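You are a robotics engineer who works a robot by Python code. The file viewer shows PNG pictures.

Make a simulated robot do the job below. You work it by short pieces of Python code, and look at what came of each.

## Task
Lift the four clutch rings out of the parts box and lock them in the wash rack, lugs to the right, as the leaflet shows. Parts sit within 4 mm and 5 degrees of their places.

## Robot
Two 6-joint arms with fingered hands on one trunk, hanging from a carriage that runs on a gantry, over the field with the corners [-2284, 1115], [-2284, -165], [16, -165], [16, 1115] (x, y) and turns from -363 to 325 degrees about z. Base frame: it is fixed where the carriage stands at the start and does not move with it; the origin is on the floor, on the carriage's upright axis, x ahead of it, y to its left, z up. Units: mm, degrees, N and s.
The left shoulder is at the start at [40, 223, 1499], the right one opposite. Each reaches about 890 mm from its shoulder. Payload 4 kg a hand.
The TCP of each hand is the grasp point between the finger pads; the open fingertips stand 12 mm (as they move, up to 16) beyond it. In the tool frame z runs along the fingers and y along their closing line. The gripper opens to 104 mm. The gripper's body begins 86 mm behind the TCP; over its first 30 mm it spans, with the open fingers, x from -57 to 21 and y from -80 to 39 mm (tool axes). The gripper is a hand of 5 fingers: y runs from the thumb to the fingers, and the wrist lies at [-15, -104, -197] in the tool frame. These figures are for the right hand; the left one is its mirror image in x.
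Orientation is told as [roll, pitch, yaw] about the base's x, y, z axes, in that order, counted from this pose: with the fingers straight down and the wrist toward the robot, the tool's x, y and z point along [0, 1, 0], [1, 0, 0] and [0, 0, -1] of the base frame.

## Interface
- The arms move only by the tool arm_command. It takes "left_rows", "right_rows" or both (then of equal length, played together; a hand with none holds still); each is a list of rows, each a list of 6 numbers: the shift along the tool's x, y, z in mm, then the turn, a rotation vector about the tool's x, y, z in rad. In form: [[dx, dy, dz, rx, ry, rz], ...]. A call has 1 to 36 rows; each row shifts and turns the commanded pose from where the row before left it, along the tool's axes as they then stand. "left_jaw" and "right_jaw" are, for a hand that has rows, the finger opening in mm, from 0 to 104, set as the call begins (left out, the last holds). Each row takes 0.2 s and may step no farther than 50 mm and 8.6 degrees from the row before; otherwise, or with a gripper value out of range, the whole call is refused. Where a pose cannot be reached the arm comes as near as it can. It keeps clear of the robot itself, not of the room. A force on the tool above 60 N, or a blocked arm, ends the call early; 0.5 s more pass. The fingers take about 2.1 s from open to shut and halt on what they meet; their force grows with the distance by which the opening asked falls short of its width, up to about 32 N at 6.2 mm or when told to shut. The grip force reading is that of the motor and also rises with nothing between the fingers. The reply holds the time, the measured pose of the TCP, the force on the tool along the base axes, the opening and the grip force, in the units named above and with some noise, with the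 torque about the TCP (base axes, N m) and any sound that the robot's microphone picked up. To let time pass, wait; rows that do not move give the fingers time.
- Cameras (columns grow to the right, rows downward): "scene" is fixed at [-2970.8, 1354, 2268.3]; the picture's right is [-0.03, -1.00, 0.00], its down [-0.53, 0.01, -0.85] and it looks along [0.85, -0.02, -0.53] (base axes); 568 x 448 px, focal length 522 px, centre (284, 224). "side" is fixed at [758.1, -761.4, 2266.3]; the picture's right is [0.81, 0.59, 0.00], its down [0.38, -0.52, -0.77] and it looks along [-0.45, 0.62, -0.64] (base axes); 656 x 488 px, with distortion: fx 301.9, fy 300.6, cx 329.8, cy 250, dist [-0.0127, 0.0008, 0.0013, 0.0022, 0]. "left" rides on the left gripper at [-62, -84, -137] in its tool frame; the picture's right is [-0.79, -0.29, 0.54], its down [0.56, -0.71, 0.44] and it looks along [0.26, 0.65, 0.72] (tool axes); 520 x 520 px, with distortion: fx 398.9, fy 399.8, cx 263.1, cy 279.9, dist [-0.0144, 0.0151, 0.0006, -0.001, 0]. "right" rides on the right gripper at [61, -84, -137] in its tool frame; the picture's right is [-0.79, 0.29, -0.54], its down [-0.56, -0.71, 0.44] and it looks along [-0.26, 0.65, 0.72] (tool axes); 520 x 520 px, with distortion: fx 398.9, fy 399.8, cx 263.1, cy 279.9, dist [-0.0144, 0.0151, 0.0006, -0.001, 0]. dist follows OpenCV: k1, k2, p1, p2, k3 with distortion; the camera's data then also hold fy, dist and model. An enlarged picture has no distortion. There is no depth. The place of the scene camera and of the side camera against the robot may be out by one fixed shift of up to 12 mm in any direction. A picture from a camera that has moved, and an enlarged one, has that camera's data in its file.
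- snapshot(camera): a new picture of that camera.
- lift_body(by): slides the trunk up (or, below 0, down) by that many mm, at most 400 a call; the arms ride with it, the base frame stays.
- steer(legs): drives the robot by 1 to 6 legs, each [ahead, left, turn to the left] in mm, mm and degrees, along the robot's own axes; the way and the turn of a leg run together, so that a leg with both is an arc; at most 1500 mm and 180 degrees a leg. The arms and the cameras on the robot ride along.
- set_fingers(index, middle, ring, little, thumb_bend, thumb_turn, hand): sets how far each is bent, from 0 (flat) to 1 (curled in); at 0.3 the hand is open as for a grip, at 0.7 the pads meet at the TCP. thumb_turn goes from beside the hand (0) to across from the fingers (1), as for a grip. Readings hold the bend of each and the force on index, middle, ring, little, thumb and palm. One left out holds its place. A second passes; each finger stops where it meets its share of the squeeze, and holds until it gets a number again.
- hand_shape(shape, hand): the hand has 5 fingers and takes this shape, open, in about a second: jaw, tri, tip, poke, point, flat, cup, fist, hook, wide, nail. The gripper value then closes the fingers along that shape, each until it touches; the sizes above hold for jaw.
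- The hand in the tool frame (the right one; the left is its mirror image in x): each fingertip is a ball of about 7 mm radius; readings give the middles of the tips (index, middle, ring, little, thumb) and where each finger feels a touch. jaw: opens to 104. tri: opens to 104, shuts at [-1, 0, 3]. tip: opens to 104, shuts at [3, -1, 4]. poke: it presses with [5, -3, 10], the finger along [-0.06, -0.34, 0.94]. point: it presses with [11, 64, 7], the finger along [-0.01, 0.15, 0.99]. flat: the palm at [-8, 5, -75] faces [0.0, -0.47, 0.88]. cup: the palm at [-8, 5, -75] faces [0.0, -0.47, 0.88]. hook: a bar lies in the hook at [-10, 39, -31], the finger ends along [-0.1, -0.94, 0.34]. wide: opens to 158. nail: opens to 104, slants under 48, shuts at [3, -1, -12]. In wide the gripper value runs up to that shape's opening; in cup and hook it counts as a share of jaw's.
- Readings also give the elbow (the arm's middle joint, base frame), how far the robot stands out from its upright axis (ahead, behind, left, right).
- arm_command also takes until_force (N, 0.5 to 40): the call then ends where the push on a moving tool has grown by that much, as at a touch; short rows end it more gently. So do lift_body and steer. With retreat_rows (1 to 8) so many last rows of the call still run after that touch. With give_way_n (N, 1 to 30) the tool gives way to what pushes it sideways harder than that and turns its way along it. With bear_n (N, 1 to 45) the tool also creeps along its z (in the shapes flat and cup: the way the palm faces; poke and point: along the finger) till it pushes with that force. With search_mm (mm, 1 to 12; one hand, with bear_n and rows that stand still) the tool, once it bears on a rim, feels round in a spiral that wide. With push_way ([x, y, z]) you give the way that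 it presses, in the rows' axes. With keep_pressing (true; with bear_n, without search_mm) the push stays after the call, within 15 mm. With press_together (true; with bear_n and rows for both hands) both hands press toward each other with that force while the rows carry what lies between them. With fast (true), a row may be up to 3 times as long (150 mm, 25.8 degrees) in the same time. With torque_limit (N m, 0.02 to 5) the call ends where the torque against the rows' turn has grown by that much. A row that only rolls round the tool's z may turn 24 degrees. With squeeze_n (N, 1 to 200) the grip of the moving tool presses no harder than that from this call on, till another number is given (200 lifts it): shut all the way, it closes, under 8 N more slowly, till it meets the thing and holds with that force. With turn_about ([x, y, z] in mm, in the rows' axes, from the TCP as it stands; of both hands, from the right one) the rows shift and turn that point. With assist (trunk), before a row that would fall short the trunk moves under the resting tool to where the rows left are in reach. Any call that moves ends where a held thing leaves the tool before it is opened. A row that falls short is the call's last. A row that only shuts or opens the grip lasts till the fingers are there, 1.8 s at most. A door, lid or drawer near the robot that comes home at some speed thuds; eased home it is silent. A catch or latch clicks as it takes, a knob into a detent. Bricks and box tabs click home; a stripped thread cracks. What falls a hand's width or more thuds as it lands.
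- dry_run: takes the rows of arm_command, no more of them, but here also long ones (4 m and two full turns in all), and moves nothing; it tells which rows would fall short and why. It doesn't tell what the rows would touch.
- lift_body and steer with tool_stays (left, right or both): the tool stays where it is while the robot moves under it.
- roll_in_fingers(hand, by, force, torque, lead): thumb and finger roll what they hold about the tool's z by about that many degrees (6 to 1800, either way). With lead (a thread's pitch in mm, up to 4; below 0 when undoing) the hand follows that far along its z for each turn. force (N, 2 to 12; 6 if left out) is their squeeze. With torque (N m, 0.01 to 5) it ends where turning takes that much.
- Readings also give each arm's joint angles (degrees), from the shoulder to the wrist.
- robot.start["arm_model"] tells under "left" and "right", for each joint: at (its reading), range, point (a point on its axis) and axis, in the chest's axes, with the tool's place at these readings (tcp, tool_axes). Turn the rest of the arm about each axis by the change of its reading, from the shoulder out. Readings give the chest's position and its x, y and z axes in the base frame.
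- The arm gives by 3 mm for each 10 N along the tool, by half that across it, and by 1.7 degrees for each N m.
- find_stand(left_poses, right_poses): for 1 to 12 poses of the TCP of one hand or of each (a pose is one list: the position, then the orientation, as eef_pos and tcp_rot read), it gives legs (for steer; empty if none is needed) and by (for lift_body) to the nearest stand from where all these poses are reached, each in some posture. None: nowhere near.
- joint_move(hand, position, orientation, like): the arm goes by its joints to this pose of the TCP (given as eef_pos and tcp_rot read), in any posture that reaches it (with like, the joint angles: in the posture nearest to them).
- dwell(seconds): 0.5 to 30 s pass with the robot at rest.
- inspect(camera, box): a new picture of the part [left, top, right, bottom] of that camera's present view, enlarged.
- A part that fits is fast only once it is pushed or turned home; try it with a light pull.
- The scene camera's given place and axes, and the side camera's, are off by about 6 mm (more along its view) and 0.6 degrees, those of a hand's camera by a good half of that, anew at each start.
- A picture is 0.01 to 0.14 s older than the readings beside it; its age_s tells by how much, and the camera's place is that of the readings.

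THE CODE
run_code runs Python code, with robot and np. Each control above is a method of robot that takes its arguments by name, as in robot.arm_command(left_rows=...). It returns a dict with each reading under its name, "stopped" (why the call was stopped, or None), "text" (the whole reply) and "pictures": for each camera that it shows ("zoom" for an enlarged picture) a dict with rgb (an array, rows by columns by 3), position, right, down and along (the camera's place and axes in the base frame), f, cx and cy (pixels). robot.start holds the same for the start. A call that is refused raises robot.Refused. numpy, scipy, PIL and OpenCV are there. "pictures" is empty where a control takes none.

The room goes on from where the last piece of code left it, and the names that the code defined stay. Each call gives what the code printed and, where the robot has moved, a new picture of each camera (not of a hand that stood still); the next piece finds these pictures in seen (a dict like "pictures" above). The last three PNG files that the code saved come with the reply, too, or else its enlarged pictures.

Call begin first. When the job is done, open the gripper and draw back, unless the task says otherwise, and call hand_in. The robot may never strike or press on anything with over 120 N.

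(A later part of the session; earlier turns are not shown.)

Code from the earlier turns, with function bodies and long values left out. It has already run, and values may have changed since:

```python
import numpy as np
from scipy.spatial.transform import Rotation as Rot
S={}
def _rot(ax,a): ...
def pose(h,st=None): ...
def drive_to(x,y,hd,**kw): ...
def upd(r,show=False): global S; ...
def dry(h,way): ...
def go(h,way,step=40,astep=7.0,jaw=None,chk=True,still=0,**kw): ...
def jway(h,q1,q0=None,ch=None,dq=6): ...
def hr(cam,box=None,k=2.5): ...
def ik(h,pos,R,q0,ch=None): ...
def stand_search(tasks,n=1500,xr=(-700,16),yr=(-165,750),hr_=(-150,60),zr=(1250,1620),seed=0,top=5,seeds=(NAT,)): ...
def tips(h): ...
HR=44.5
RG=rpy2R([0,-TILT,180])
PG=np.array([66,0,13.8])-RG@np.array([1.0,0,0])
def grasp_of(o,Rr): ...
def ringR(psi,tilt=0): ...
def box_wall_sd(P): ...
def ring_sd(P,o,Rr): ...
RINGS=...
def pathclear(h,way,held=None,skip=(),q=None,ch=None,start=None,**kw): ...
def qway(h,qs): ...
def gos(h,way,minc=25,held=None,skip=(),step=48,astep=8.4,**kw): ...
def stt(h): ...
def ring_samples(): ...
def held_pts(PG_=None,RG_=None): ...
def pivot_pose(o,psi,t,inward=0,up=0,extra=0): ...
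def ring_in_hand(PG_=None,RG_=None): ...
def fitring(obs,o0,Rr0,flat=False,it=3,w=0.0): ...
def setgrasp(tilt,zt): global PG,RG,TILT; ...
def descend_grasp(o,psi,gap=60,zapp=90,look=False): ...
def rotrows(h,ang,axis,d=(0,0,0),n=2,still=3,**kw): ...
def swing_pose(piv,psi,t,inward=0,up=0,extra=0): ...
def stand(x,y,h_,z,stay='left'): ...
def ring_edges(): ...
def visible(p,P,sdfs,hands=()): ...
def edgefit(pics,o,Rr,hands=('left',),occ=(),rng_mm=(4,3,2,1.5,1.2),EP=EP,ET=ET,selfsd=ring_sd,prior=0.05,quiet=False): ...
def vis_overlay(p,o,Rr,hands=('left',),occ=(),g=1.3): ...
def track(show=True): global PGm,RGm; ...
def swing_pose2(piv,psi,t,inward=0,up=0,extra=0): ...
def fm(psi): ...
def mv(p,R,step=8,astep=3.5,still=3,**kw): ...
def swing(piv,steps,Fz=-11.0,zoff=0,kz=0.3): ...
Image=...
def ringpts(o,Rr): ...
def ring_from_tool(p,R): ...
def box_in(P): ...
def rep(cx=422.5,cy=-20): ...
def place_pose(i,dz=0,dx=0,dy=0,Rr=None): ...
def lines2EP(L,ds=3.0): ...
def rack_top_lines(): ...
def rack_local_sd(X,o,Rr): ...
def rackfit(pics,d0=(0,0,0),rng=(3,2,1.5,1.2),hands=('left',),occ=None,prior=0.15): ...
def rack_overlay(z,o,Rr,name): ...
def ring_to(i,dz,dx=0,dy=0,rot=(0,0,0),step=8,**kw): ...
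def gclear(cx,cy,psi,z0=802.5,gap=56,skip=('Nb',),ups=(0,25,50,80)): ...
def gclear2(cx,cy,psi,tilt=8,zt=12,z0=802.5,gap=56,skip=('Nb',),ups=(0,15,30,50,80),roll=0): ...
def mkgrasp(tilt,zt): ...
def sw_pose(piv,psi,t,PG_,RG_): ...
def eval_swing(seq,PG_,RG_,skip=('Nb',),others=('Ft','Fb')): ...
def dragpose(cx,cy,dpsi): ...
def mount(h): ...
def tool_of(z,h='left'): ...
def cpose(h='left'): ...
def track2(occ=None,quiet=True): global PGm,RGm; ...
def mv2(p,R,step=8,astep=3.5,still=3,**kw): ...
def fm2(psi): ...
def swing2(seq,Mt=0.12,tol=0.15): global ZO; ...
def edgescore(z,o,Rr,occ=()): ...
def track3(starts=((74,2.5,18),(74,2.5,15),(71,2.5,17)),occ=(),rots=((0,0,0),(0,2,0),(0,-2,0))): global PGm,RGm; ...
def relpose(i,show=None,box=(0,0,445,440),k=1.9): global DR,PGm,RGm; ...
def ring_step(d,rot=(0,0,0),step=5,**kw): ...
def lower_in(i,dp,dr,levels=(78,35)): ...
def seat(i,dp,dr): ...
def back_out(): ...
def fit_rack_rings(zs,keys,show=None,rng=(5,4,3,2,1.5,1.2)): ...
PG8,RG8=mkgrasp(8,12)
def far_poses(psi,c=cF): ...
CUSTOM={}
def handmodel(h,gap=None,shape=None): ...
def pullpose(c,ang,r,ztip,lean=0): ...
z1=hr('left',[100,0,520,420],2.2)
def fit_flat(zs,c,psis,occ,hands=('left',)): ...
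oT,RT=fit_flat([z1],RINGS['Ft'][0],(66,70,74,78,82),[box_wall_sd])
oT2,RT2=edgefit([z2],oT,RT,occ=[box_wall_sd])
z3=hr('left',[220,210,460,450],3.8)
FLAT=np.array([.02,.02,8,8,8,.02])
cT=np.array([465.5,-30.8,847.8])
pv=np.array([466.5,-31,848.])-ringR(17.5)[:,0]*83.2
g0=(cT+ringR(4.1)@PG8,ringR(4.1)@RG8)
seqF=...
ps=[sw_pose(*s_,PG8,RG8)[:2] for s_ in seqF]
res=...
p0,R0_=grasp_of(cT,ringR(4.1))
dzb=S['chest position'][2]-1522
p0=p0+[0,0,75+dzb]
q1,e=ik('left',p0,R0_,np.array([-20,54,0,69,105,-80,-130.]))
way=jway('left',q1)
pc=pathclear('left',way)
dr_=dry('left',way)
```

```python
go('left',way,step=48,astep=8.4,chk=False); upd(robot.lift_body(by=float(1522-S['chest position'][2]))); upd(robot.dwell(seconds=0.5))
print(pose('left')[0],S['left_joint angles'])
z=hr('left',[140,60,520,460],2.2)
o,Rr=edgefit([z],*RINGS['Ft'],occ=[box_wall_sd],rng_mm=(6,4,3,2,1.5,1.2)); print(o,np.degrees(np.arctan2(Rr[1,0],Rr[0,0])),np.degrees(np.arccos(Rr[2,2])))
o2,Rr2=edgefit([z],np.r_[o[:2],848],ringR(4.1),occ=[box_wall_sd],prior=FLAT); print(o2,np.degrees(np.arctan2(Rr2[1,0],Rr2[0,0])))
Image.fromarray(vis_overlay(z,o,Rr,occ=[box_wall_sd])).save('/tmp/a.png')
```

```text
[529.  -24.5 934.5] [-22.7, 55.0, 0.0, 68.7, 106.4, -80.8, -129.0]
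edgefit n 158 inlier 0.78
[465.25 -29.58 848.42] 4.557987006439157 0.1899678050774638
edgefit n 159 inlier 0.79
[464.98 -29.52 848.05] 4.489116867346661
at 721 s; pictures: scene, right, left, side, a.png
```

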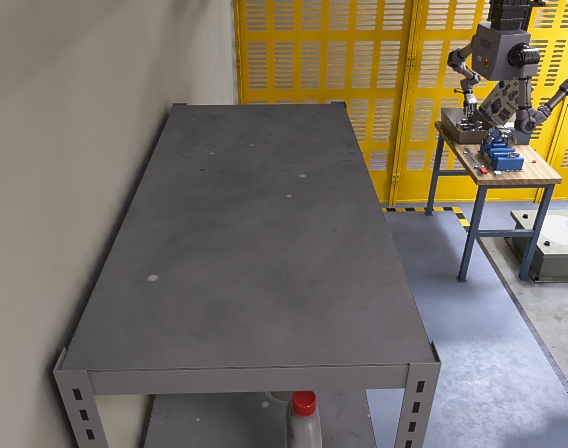

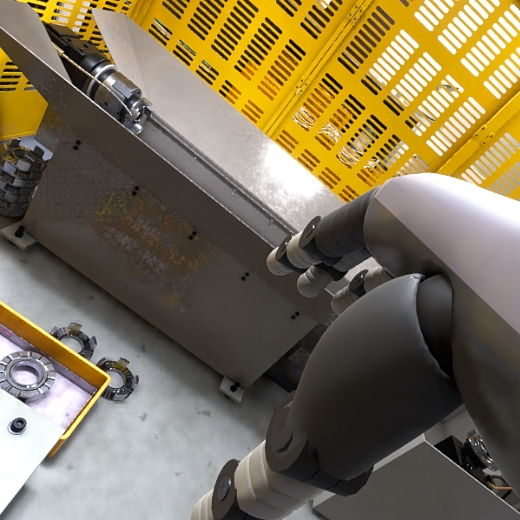

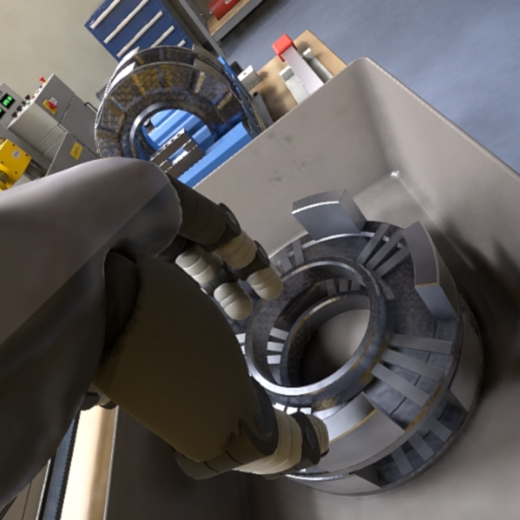

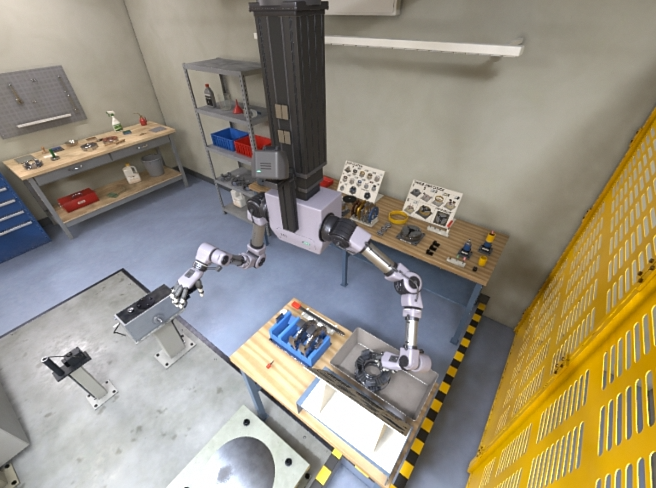

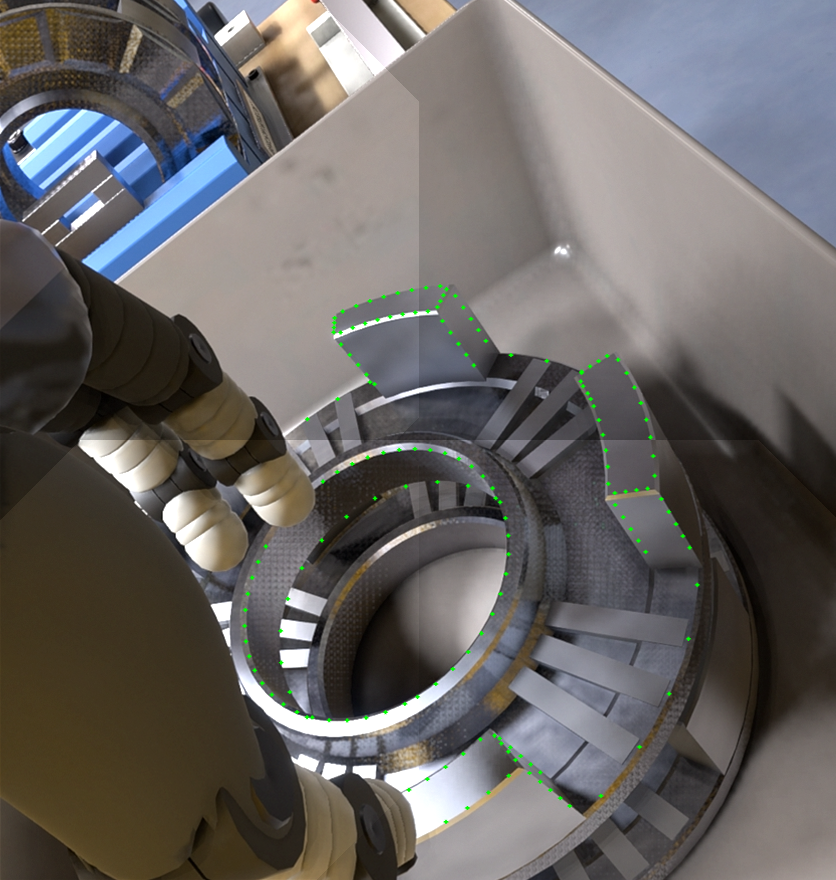

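```python
cT=np.array([465.1,-29.6,848.2]); RINGS['Ft']=(cT,ringR(4.5))
occ=[box_wall_sd,lambda X:ring_sd(X,o,Rr)]
z4=hr('left',[220,220,500,510],3.0); oB,RB=edgefit([z4],np.r_[466.3,-30,803.7],ringR(-18.4),occ=occ,prior=FLAT,rng_mm=(4,3,2,1.5,1.2)); print('lower',oB,np.degrees(np.arctan2(RB[1,0],RB[0,0])))
Image.fromarray(vis_overlay(z4,oB,RB,occ=occ,g=1.5)).save('/tmp/b.png')
p,R=descend_grasp(cT,4.5,gap=58,zapp=70)
upd(robot.arm_command(left_rows=[[0.]*6]*7,left_jaw=0)); print(S['left_finger forces'],S['left_finger_gap'],S['left_mean force'],S['left_moment'])
PGm,RGm=PG.copy(),RG.copy(); RGm0=RG.copy(); im=track2(); RGm0=RGm.copy(); Image.fromarray(im).save('/tmp/a.png')
```

```text
edgefit n 62 inlier 0.79
lower [466.54 -29.14 803.76] -19.048800154835266
err [1.08 0.52 0.4 ]
[16.8, 15.5, 0.0, 0.1, 30.2, 0.0] 34.9 [-0.64, 0.07, 0.71] [0.06, -0.15, 0.1]
   hand [66.3  1.1 13.8] rot [ 0.6 -0.6  0.2] tipz [12.7 13.   7.1] tilt 0.2 edge [376.3 -35.9 846. ] wall 31.5
at 729 s; pictures: scene, left, side, b.png, a.png
```

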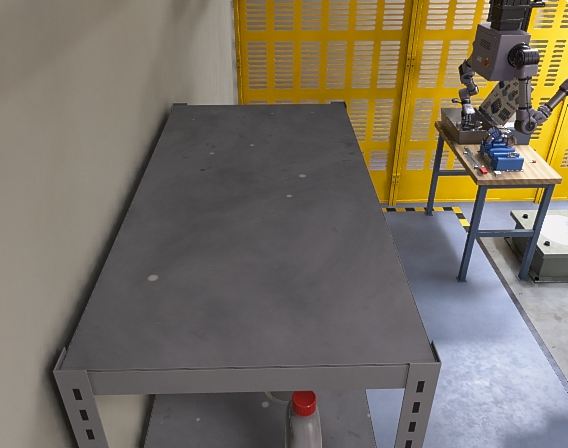

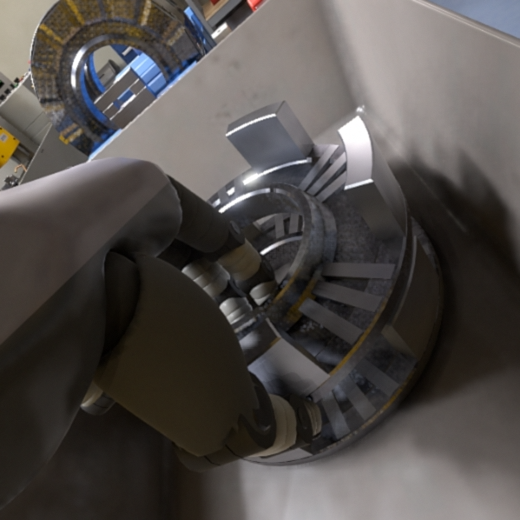

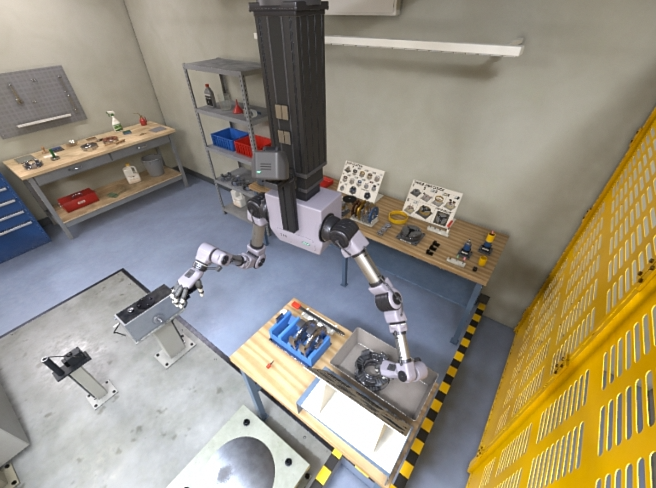

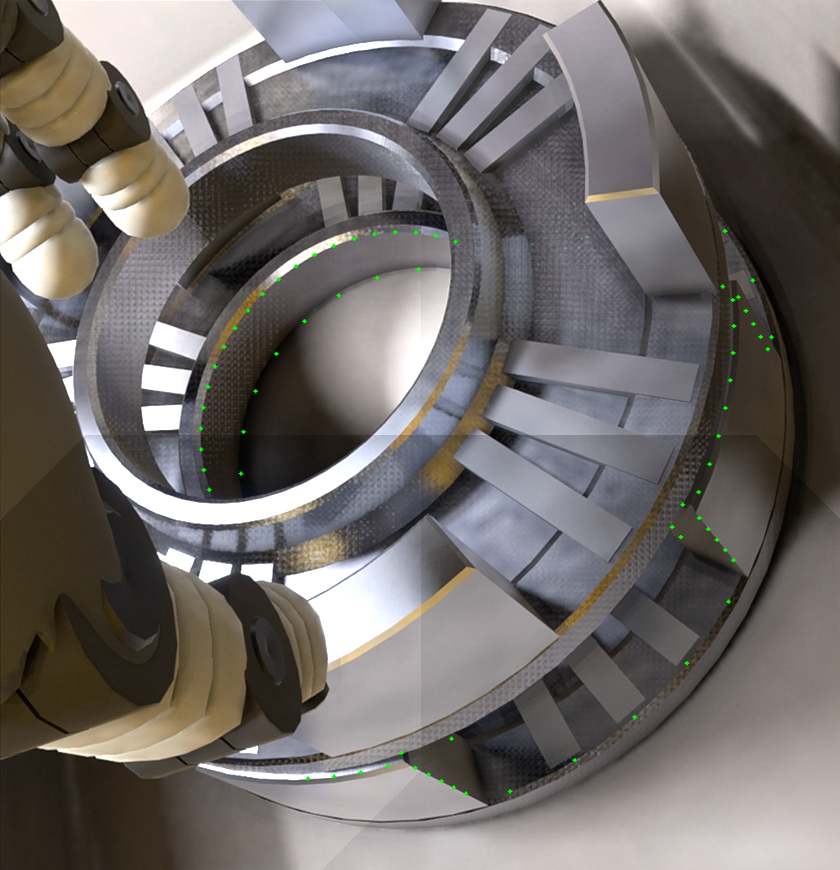

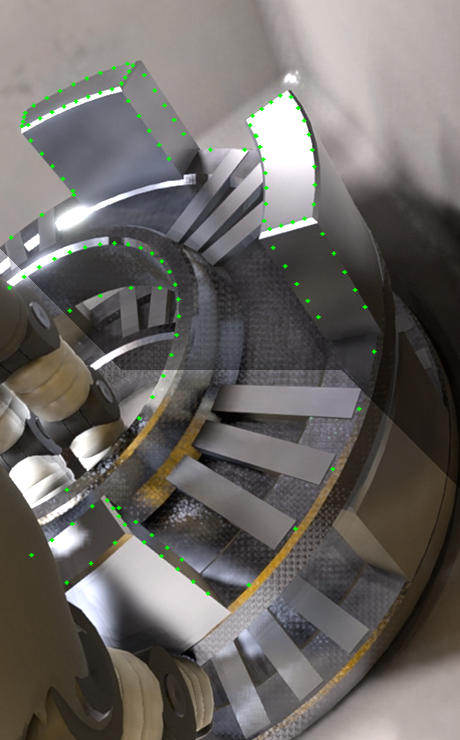

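```python
RINGS['Fb']=(np.array([466.4,-29.3,803.7]),ringR(-19))
def track_both(fitlower=True):
    global PGm,RGm
    z=hr('left',[205,70,480,480],2.0); t,Rt=tool_of(z); Rr=Rt@RGm.T; o=t-Rr@PGm
    o,Rr=edgefit([z],o,Rr,occ=[box_wall_sd],quiet=True); PGm=Rr.T@(t-o); RGm=Rr.T@Rt; T=(np.array(S['left_fingertips'])@Rt.T+t-o)@Rr
    dn=-np.array([0,0,1.])+Rr[:,2]*Rr[2,2]; dn=dn/np.linalg.norm(dn) if Rr[2,2]<0.995 else -Rr[:,0]; c=o+dn*88.2
    occ=[box_wall_sd,lambda X:ring_sd(X,o,Rr)]; oB,RB=RINGS['Fb']; oB=np.r_[oB[:2],c[2]-HR]
    if fitlower: oB,RB=edgefit([z],oB,RB,occ=occ,prior=np.array([.05,.05,.6,8,8,.1]),rng_mm=(3,2,1.5,1.2))
    l=RB.T@(c-oB)
    print('   hand',PGm.round(1),'rot',np.degrees(Rot.from_matrix(RGm@RGm0.T).as_rotvec()).round(1),'tipz',T[[0,1,4],2].round(1),'tilt',np.degrees(np.arccos(Rr[2,2])).round(1),'psi',np.degrees(np.arctan2(Rr[1,0],Rr[0,0])).round(1),'o',o.round(1),'edge',c.round(1),'lower',oB.round(1),np.degrees(np.arctan2(RB[1,0],RB[0,0])).round(1),'=> r %.1f ang %.1f (216 is mid lug) h %.1f'%(np.hypot(l[0],l[1]),np.degrees(np.arctan2(l[1],l[0]))%360,l[2]))
    z2=dict(z); z2['rgb']=vis_overlay(z,o,Rr,occ=[box_wall_sd]); return vis_overlay(z2,oB,RB,occ=occ,g=1.0)
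im=track_both()
t,Rt=cpose(); Rr=Rt@RGm.T; o=t-Rr@PGm
Q=_rot([0,0,1],15); tgt=o+[6.5,2,0.0]
mv2(tgt+Q@(t-o),Q@Rt,step=2.5,astep=1.5,until_force=15); fm(17); print(S['left_moment']); im2=track_both(); Image.fromarray(np.hstack([im,im2])).save('/tmp/a.png')
```

```text
edgefit n 40 inlier 0.68
   hand [66.3  1.1 13.8] rot [-0. -0.  0.] tipz [12.7 13.   7.1] tilt 0.2 psi 4.5 o [464.2 -29.  845.9] edge [376.3 -35.9 845.9] lower [466.4 -28.6 802.2] -19.0 => r 90.4 ang 203.6 (216 is mid lug) h 43.7
   Fz 0.4 Fe -1.4 Ft 1.3 M 0.18 ff [15.2 17.6 30. ]
[0.0, -0.19, -0.3]
edgefit n 21 inlier 0.9
   hand [66.5  1.7 17. ] rot [-2.1 -0.9  2.2] tipz [16.6 16.2 10.7] tilt 2.3 psi 16.8 o [470.5 -26.8 845.2] edge [386.1 -52.4 846.9] lower [466.8 -30.2 802.7] -19.3 => r 83.7 ang 214.6 (216 is mid lug) h 44.3
at 732 s; pictures: scene, left, side, a.png
```

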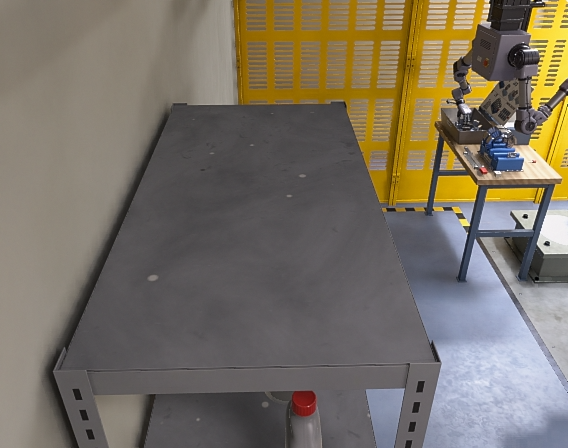

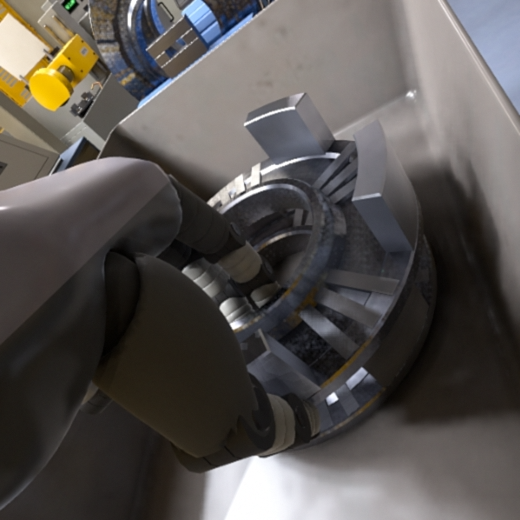

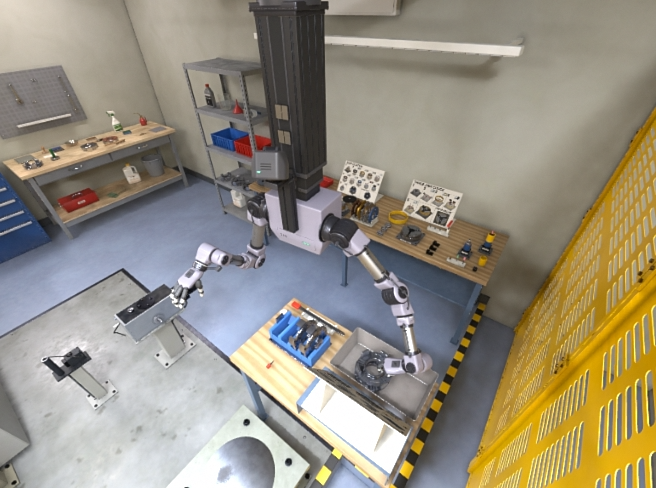

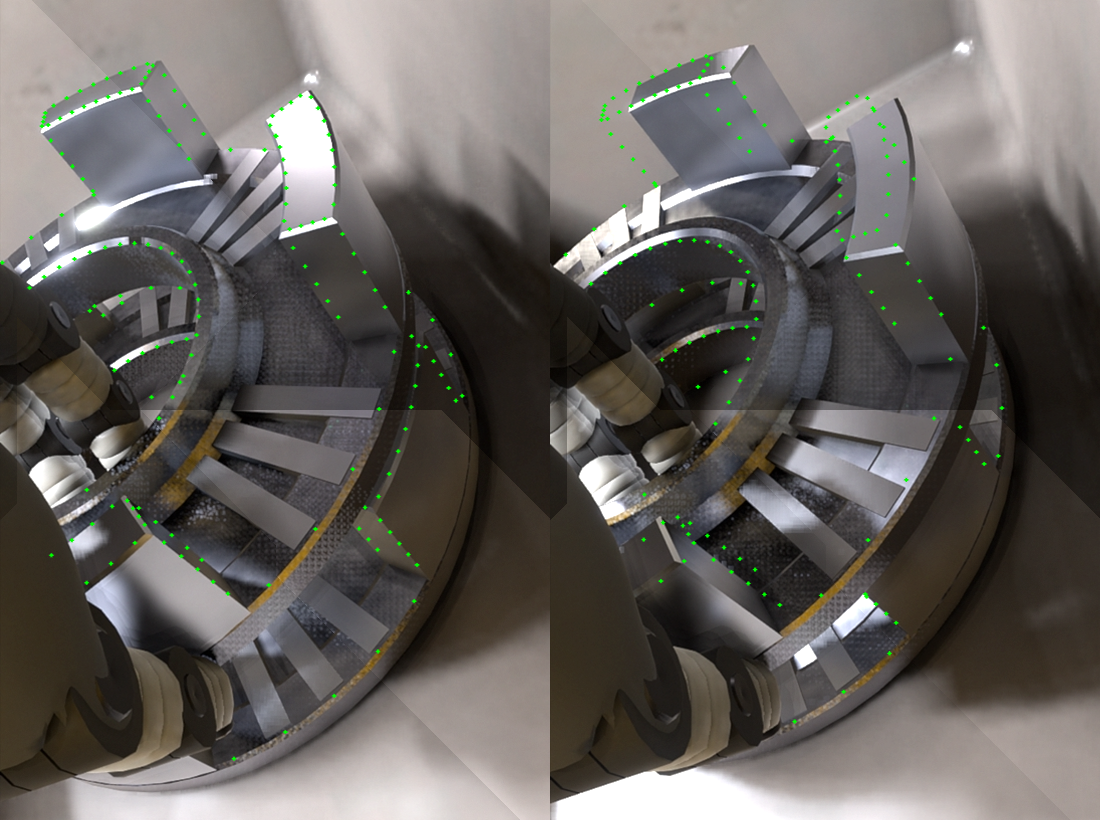

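```python
upd(robot.arm_command(left_rows=[[0.]*6]*5,left_jaw=58)); print(S['left_mean force'],S['left_finger forces'])
def refit_flat(c,psis,z0=847):
    global PGm,RGm
    z=hr('left',[205,70,480,480],2.0); res=[]
    for ps in psis:
        for d in ((0,0),(0,4),(0,-4)):
            o,Rr=edgefit([z],np.r_[c[0]+d[0],c[1]+d[1],z0],ringR(ps),occ=[box_wall_sd],rng_mm=(5,4,3,2,1.5,1.2),quiet=True); res.append((edgescore(z,o,Rr,[box_wall_sd]),o,Rr))
    res.sort(key=lambda a:-a[0]); print([round(float(r[0]),3) for r in res[:6]]); _,o,Rr=res[0]; t,Rt=tool_of(z); PGm=Rr.T@(t-o); RGm=Rr.T@Rt
refit_flat((470,-24),(8,11,14)); Image.fromarray(track_both()).save('/tmp/a.png')
```

```text
[-0.3, -0.33, 0.66] [0.0, 0.1, 2.1, 0.1, 0.0, 0.0]
[0.14, 0.14, 0.139, 0.139, 0.139, 0.139]
edgefit n 21 inlier 0.81
   hand [65.6  4.8 13.9] rot [0.4 0.6 7.2] tipz [16.  14.8  5.4] tilt 0.5 psi 12.4 o [471.1 -24.4 846.5] edge [384.9 -43.3 846.2] lower [467.9 -28.7 802.6] -19.4 => r 84.3 ang 209.3 (216 is mid lug) h 43.5
at 734 s; pictures: scene, left, side, a.png
```

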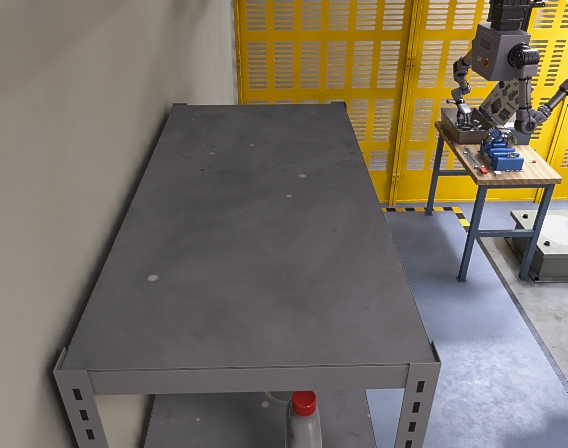

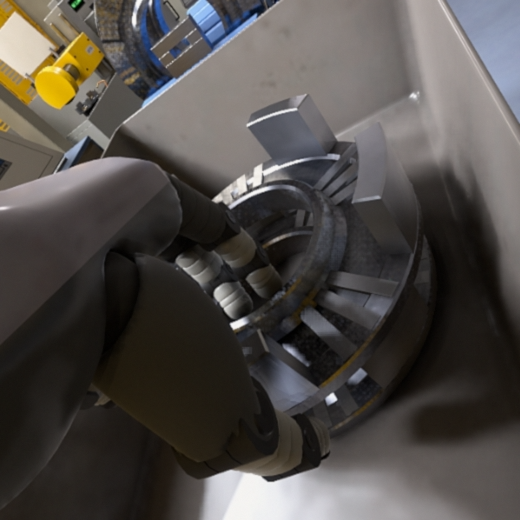

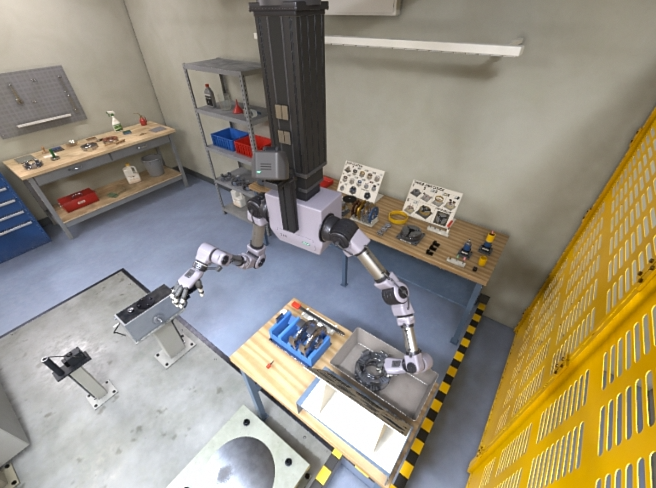

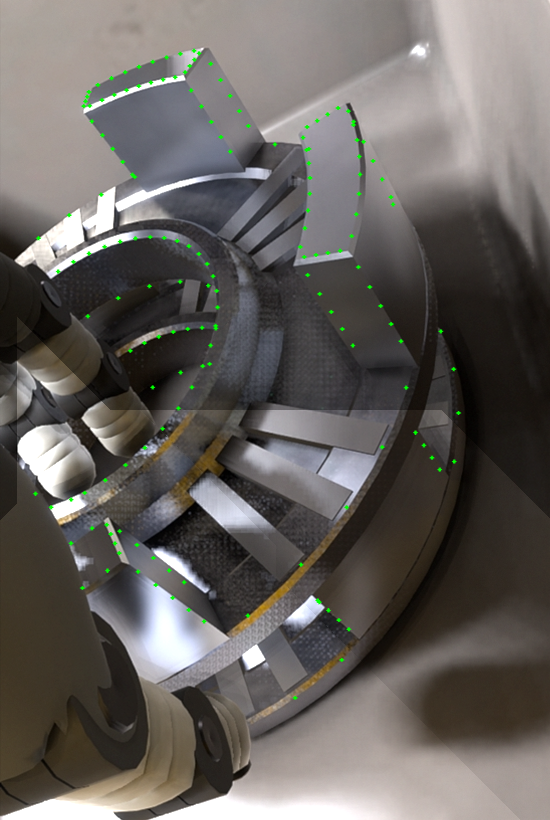

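```python
t,Rt=cpose(); Rr=Rt@RGm.T; o=t-Rr@PGm; psi3=float(np.degrees(np.arctan2(Rr[1,0],Rr[0,0])))
setgrasp(8,12.5); p,R=grasp_of(o,ringR(psi3)); mv2(p,R,step=2,astep=2,until_force=6); print(S['left_finger forces'])
upd(robot.arm_command(left_rows=[[0.]*6]*7,left_jaw=0)); print(S['left_finger forces'],S['left_finger_gap'],S['left_mean force'],S['left_moment'])
PGm,RGm=PG.copy(),RG.copy(); RGm0=RG.copy(); im=track_both(); RGm0=RGm.copy(); Image.fromarray(im).save('/tmp/a.png')
```

```text
[0.1, 0.0, 2.9, 0.0, 0.0, 0.0]
[16.8, 14.9, 0.0, 0.1, 31.3, 0.1] 35.1 [-0.39, -1.77, 1.45] [0.04, -0.14, 0.15]
edgefit n 26 inlier 0.77
   hand [66.9  0.8 11.9] rot [ 0.2 -0.2  0.1] tipz [11.4 11.6  5.1] tilt 0.2 psi 12.5 o [470.9 -24.8 847. ] edge [384.8 -43.8 846.9] lower [468.  -28.3 803.3] -20.2 => r 84.7 ang 210.7 (216 is mid lug) h 43.7
at 739 s; pictures: scene, left, side, a.png
```

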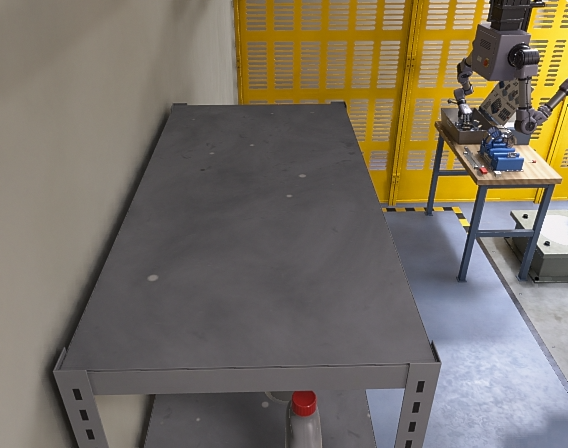

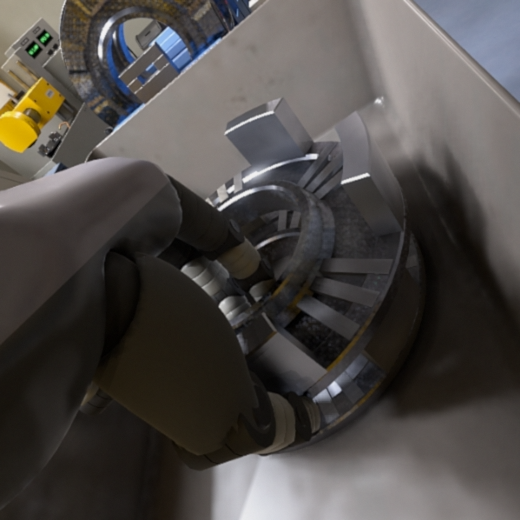

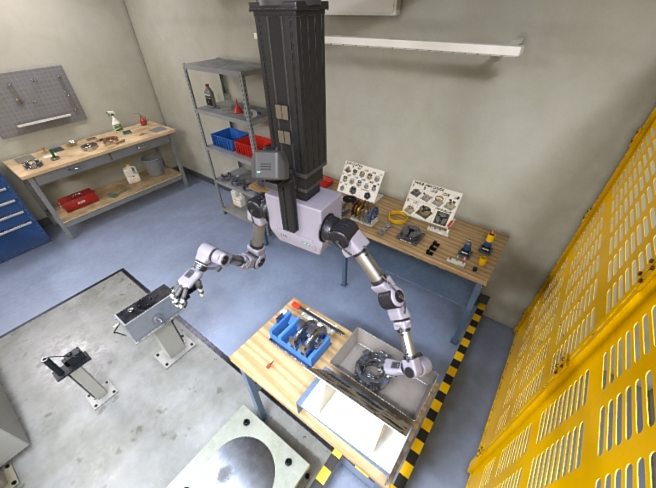

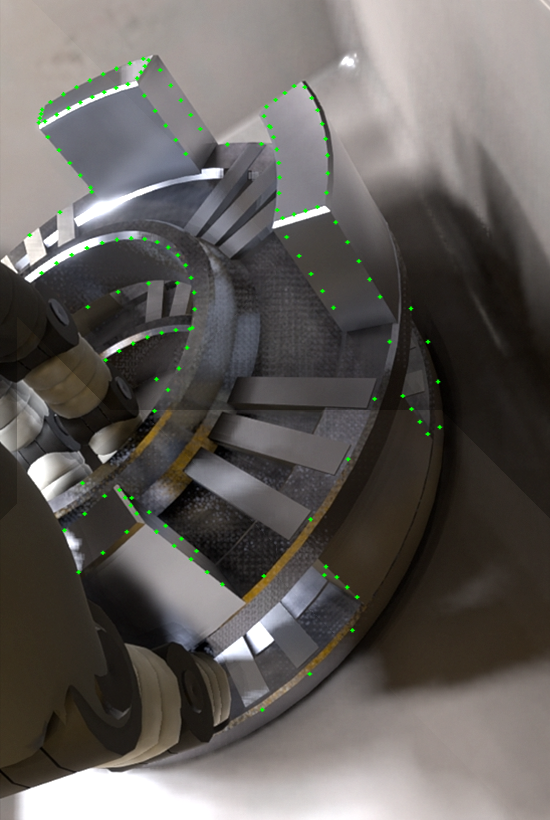

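```python
pv=np.array([385.6,-44.2,847.3]); ZO=0.
def rep2():
    t,Rt=cpose(); Rr=Rt@RGm.T; o=t-Rr@PGm; dn=-np.array([0,0,1.])+Rr[:,2]*Rr[2,2]; dn/=np.linalg.norm(dn); c=o+dn*88.2; d=c-[466.8,-29,0]
    print('      r %.1f ang %.1f (lug 183..211)'%(np.hypot(d[0],d[1]),np.degrees(np.arctan2(d[1],d[0]))%360))
ims=[]
for t_ in (4,10,18):
    ims+=swing2([(pv,13,t_)],Mt=0.08,tol=0.15); rep2()
Image.fromarray(track_both()).save('/tmp/a.png')
```

```text
t 4   Fz -12.2 Fe 0.6 Ft 1.0 M 0.29 ff [16.3 14.2 30.3]
   hand [66.3  0.6 13.6] rot [-0.1 -0.9 -0.5] tipz [12.7 12.3  7.7] tilt 3.4 edge [384.6 -41.7 846.4] wall 25.4
      r 82.8 ang 192.0 (lug 183..211)
t 10   Fz -14.1 Fe -0.8 Ft 0.4 M 0.36 ff [17.2 16.4 28.6]
  dz -0.6   Fz -14.3 Fe -1.5 Ft 0.2 M 0.38 ff [17.2 16.5 28.5]
   hand [67.5  1.5 14. ] rot [-0.8  0.2  1.5] tipz [13.5 13.8  7.3] tilt 10.1 edge [387.2 -51.9 847.4] wall 29.8
      r 82.8 ang 196.0 (lug 183..211)
t 18   Fz -13.4 Fe -0.5 Ft -0.3 M 0.34 ff [18.9 17.2 29.4]
  dz -0.6   Fz -12.7 Fe 0.5 Ft 0.0 M 0.28 ff [18.3 16.3 29.6]
   hand [67.6  1.1 14.2] rot [-2.5  0.1  0.7] tipz [13.4 14.1  7.3] tilt 17.9 edge [389.3 -52.9 847.4] wall 30.0
      r 81.1 ang 197.1 (lug 183..211)
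edgefit n 48 inlier 0.79
   hand [67.4  1.1 14. ] rot [-2.5  0.1  0.6] tipz [13.2 13.9  7.1] tilt 17.9 psi 12.2 o [468.  -23.4 874.7] edge [389.3 -52.6 847.6] lower [466.7 -29.2 803.2] -19.2 => r 80.8 ang 216.0 (216 is mid lug) h 44.4
at 745 s; pictures: scene, left, side, a.png
```

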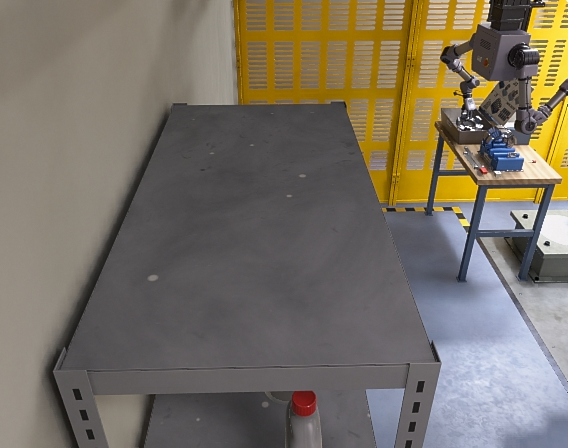

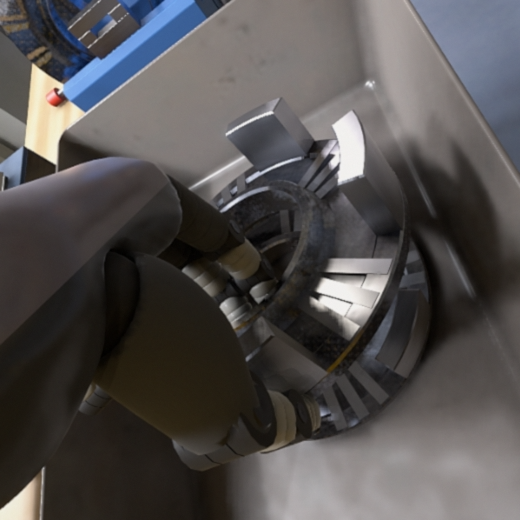

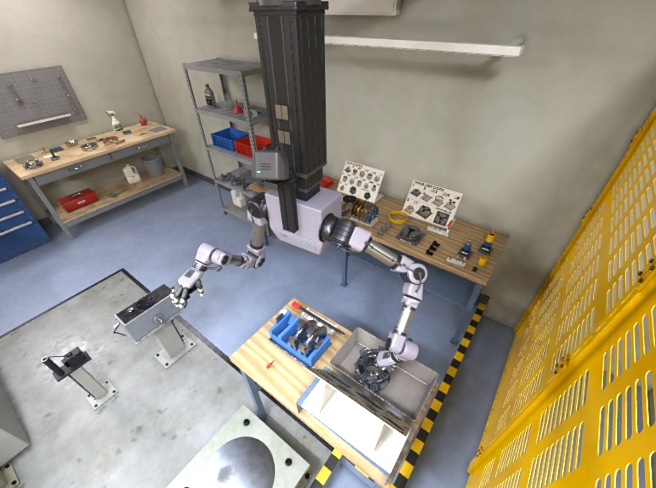

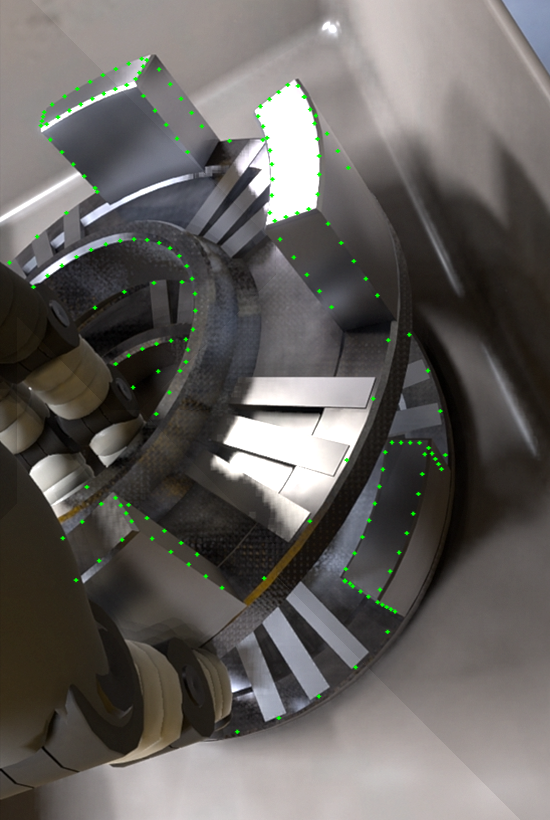

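```python
pv=np.array([382.4,-44.8,847.0]); ZO=-1.5
ims=[]
for t_ in (19,26,35):
    ims+=swing2([(pv,13,t_)],Mt=0.1,tol=0.15); rep2()
Image.fromarray(track_both()).save('/tmp/a.png'); print(ZO)
```

```text
t 19   Fz -11.5 Fe 1.9 Ft 0.3 M 0.16 ff [17.4 15.3 29.8]
   hand [67.4  1.1 14.3] rot [-2.6 -0.5  0.7] tipz [13.2 13.9  7.7] tilt 18.4 edge [385.7 -55.  846.7] wall 32.2
      r 85.1 ang 197.8 (lug 183..211)
t 26   Fz -13.9 Fe -3.3 Ft 0.4 M 0.22 ff [19.4 18.2 26.8]
   hand [68.1  0.9 14.3] rot [ 1.2 -0.1  0.6] tipz [14.1 13.1  7. ] tilt 25.8 edge [376.2 -41.6 844.9] wall 33.7
      r 91.5 ang 187.9 (lug 183..211)
t 35   Fz -15.0 Fe -4.2 Ft 0.2 M 0.09 ff [19.7 20.  26.1]
   hand [68.9  1.5 14.4] rot [ 1.2 -0.6  1.7] tipz [14.  12.5  8.1] tilt 34.3 edge [380.4 -40.9 847. ] wall 35.3
      r 87.2 ang 187.8 (lug 183..211)
edgefit n 48 inlier 0.75
   hand [68.8  1.5 14.4] rot [ 1.3 -0.7  1.7] tipz [14.  12.5  8.1] tilt 34.3 psi 11.1 o [452.  -27.3 896.7] edge [380.4 -40.9 847. ] lower [467.  -28.  805.3] -18.8 => r 87.6 ang 207.3 (216 is mid lug) h 41.8
-1.5
at 749 s; pictures: scene, left, side, a.png
```

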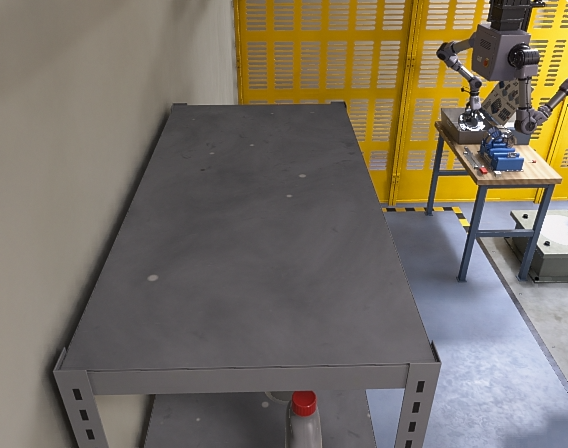

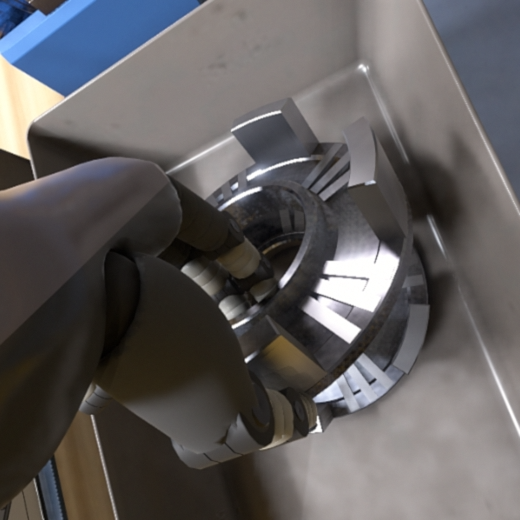

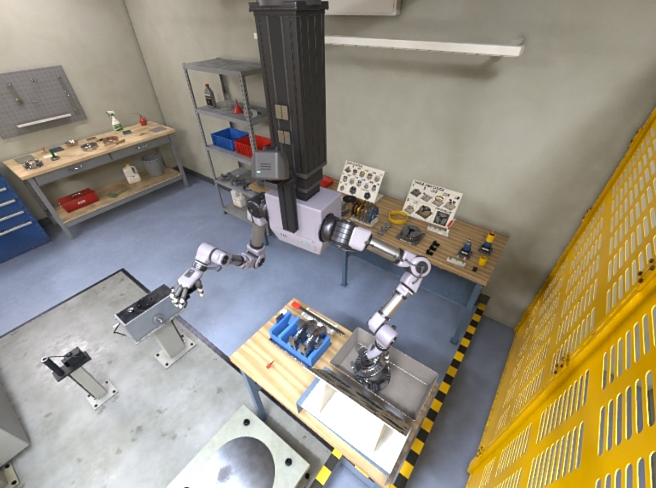

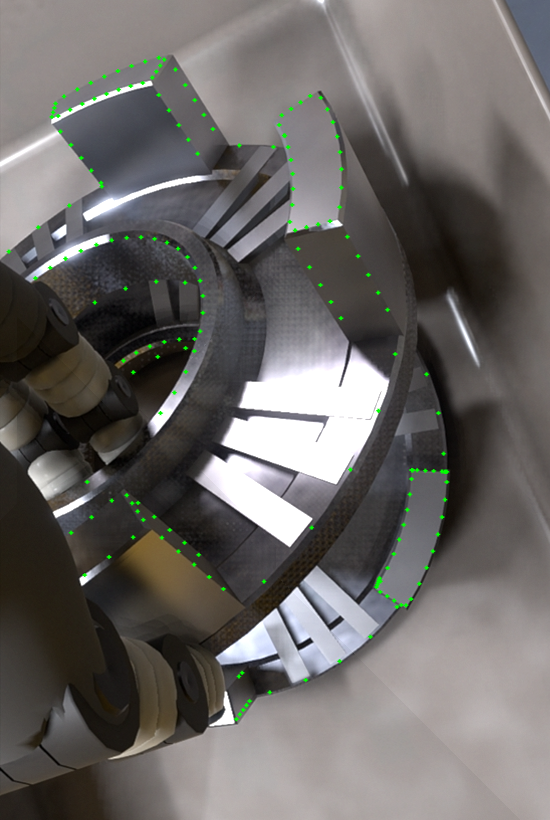

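```python
for pv,psi,t_ in [([383,-48,847],15,44),([383.5,-51,847],17,53)]:
    ims=swing2([(np.array(pv,float),psi,t_)],Mt=0.1,tol=0.17); rep2()
Image.fromarray(track_both()).save('/tmp/a.png'); print(ZO,S['left_joint angles'])
```

```text
t 44   Fz -15.8 Fe -4.0 Ft 0.1 M 0.13 ff [20.7 21.1 25.1]
   hand [69.5  1.8 14.4] rot [ 2.5 -0.7  2.4] tipz [13.9 12.5  8.7] tilt 43.1 edge [380.7 -42.5 845.5] wall 34.0
      r 87.2 ang 188.9 (lug 183..211)
t 53   Fz -16.5 Fe -3.1 Ft -0.4 M 0.06 ff [21.1 20.4 25.7]
   hand [71.2  2.6 14.8] rot [ 2.8 -0.7  3.4] tipz [13.7 12.1  9.4] tilt 52.5 edge [379.6 -46.9 844.1] wall 30.3
      r 89.0 ang 191.6 (lug 183..211)
edgefit n 61 inlier 0.75
   hand [71.2  2.6 14.8] rot [ 2.8 -0.7  3.4] tipz [13.7 12.1  9.4] tilt 52.5 psi 11.6 o [431.8 -34.2 914.1] edge [379.6 -46.9 844.1] lower [467.5 -29.6 801.5] -18.9 => r 89.6 ang 210.1 (216 is mid lug) h 42.6
-1.5 [-40.7, 32.8, 0.0, 121.2, 17.2, -80.8, -60.5]
at 752 s; pictures: scene, left, side, a.png
```

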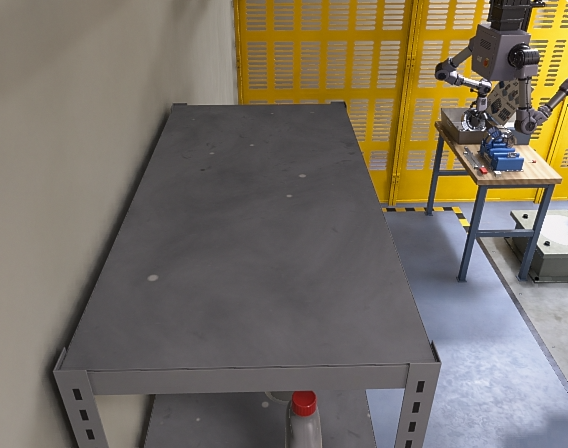

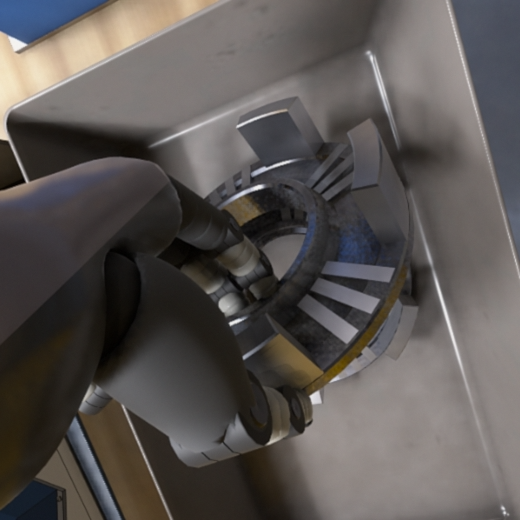

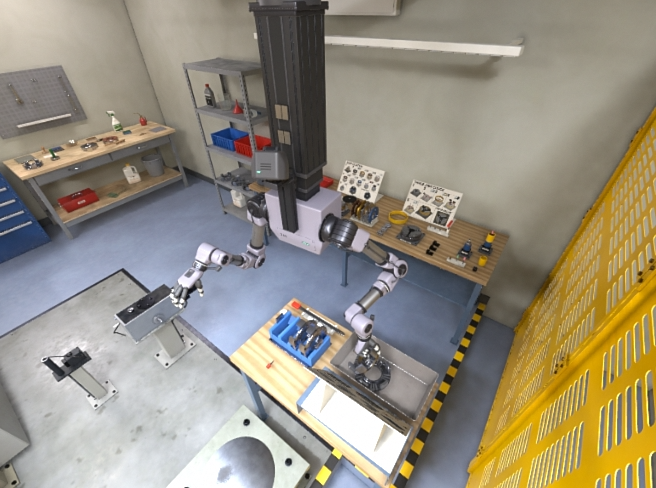

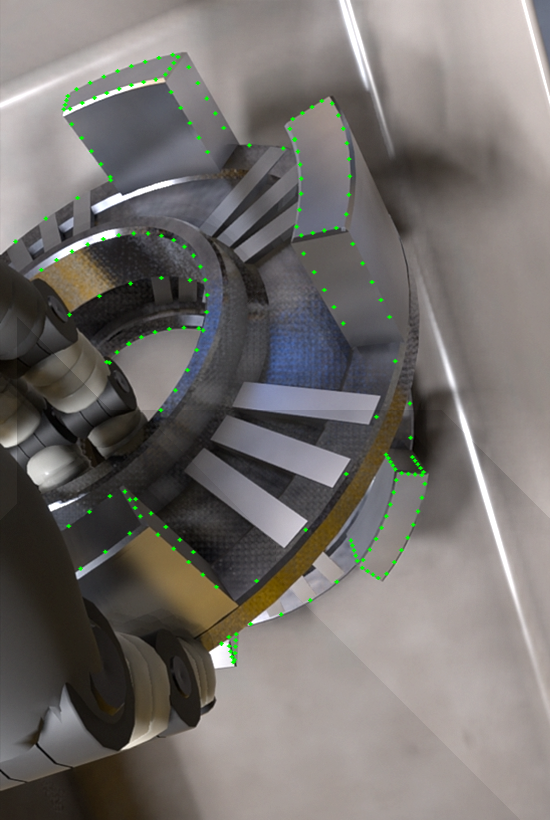

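```python
for pv,psi,t_ in [([382.5,-51,846.5],17,62),([381.5,-51,846],17,70),([380.5,-51,845.5],17,78)]:
    ims=swing2([(np.array(pv,float),psi,t_)],Mt=0.1,tol=0.25); rep2()
Image.fromarray(ims[-1]).save('/tmp/a.png'); print(ZO,S['left_joint angles'])
```

```text
t 62   Fz -18.5 Fe -2.7 Ft 0.1 M 0.08 ff [23.4 22.5 25.6]
   hand [73.3  2.1 15.2] rot [ 2.4 -0.2  2.5] tipz [15.  13.9 10.6] tilt 61.6 edge [378.6 -47.1 842.6] wall 28.6
      r 90.1 ang 191.6 (lug 183..211)
t 70   Fz -19.1 Fe -1.9 Ft 0.0 M 0.1 ff [23.9 22.5 25. ]
   hand [73.7  2.2 14.9] rot [ 2.5 -0.1  2.6] tipz [14.8 13.7  9.4] tilt 70.0 edge [380.1 -46.  843.5] wall 27.1
      r 88.4 ang 191.1 (lug 183..211)
t 78   Fz -19.1 Fe -1.2 Ft -0.1 M 0.09 ff [22.9 23.  24.3]
   hand [74.2  2.7 14.2] rot [3.5 0.4 3.2] tipz [14.9 12.8  9.4] tilt 78.2 edge [380.8 -47.9 843.8] wall 22.6
      r 88.1 ang 192.4 (lug 183..211)
-1.5 [-28.7, -5.6, 0.0, 111.6, -37.5, -88.9, -78.5]
at 756 s; pictures: scene, left, side, a.png
```

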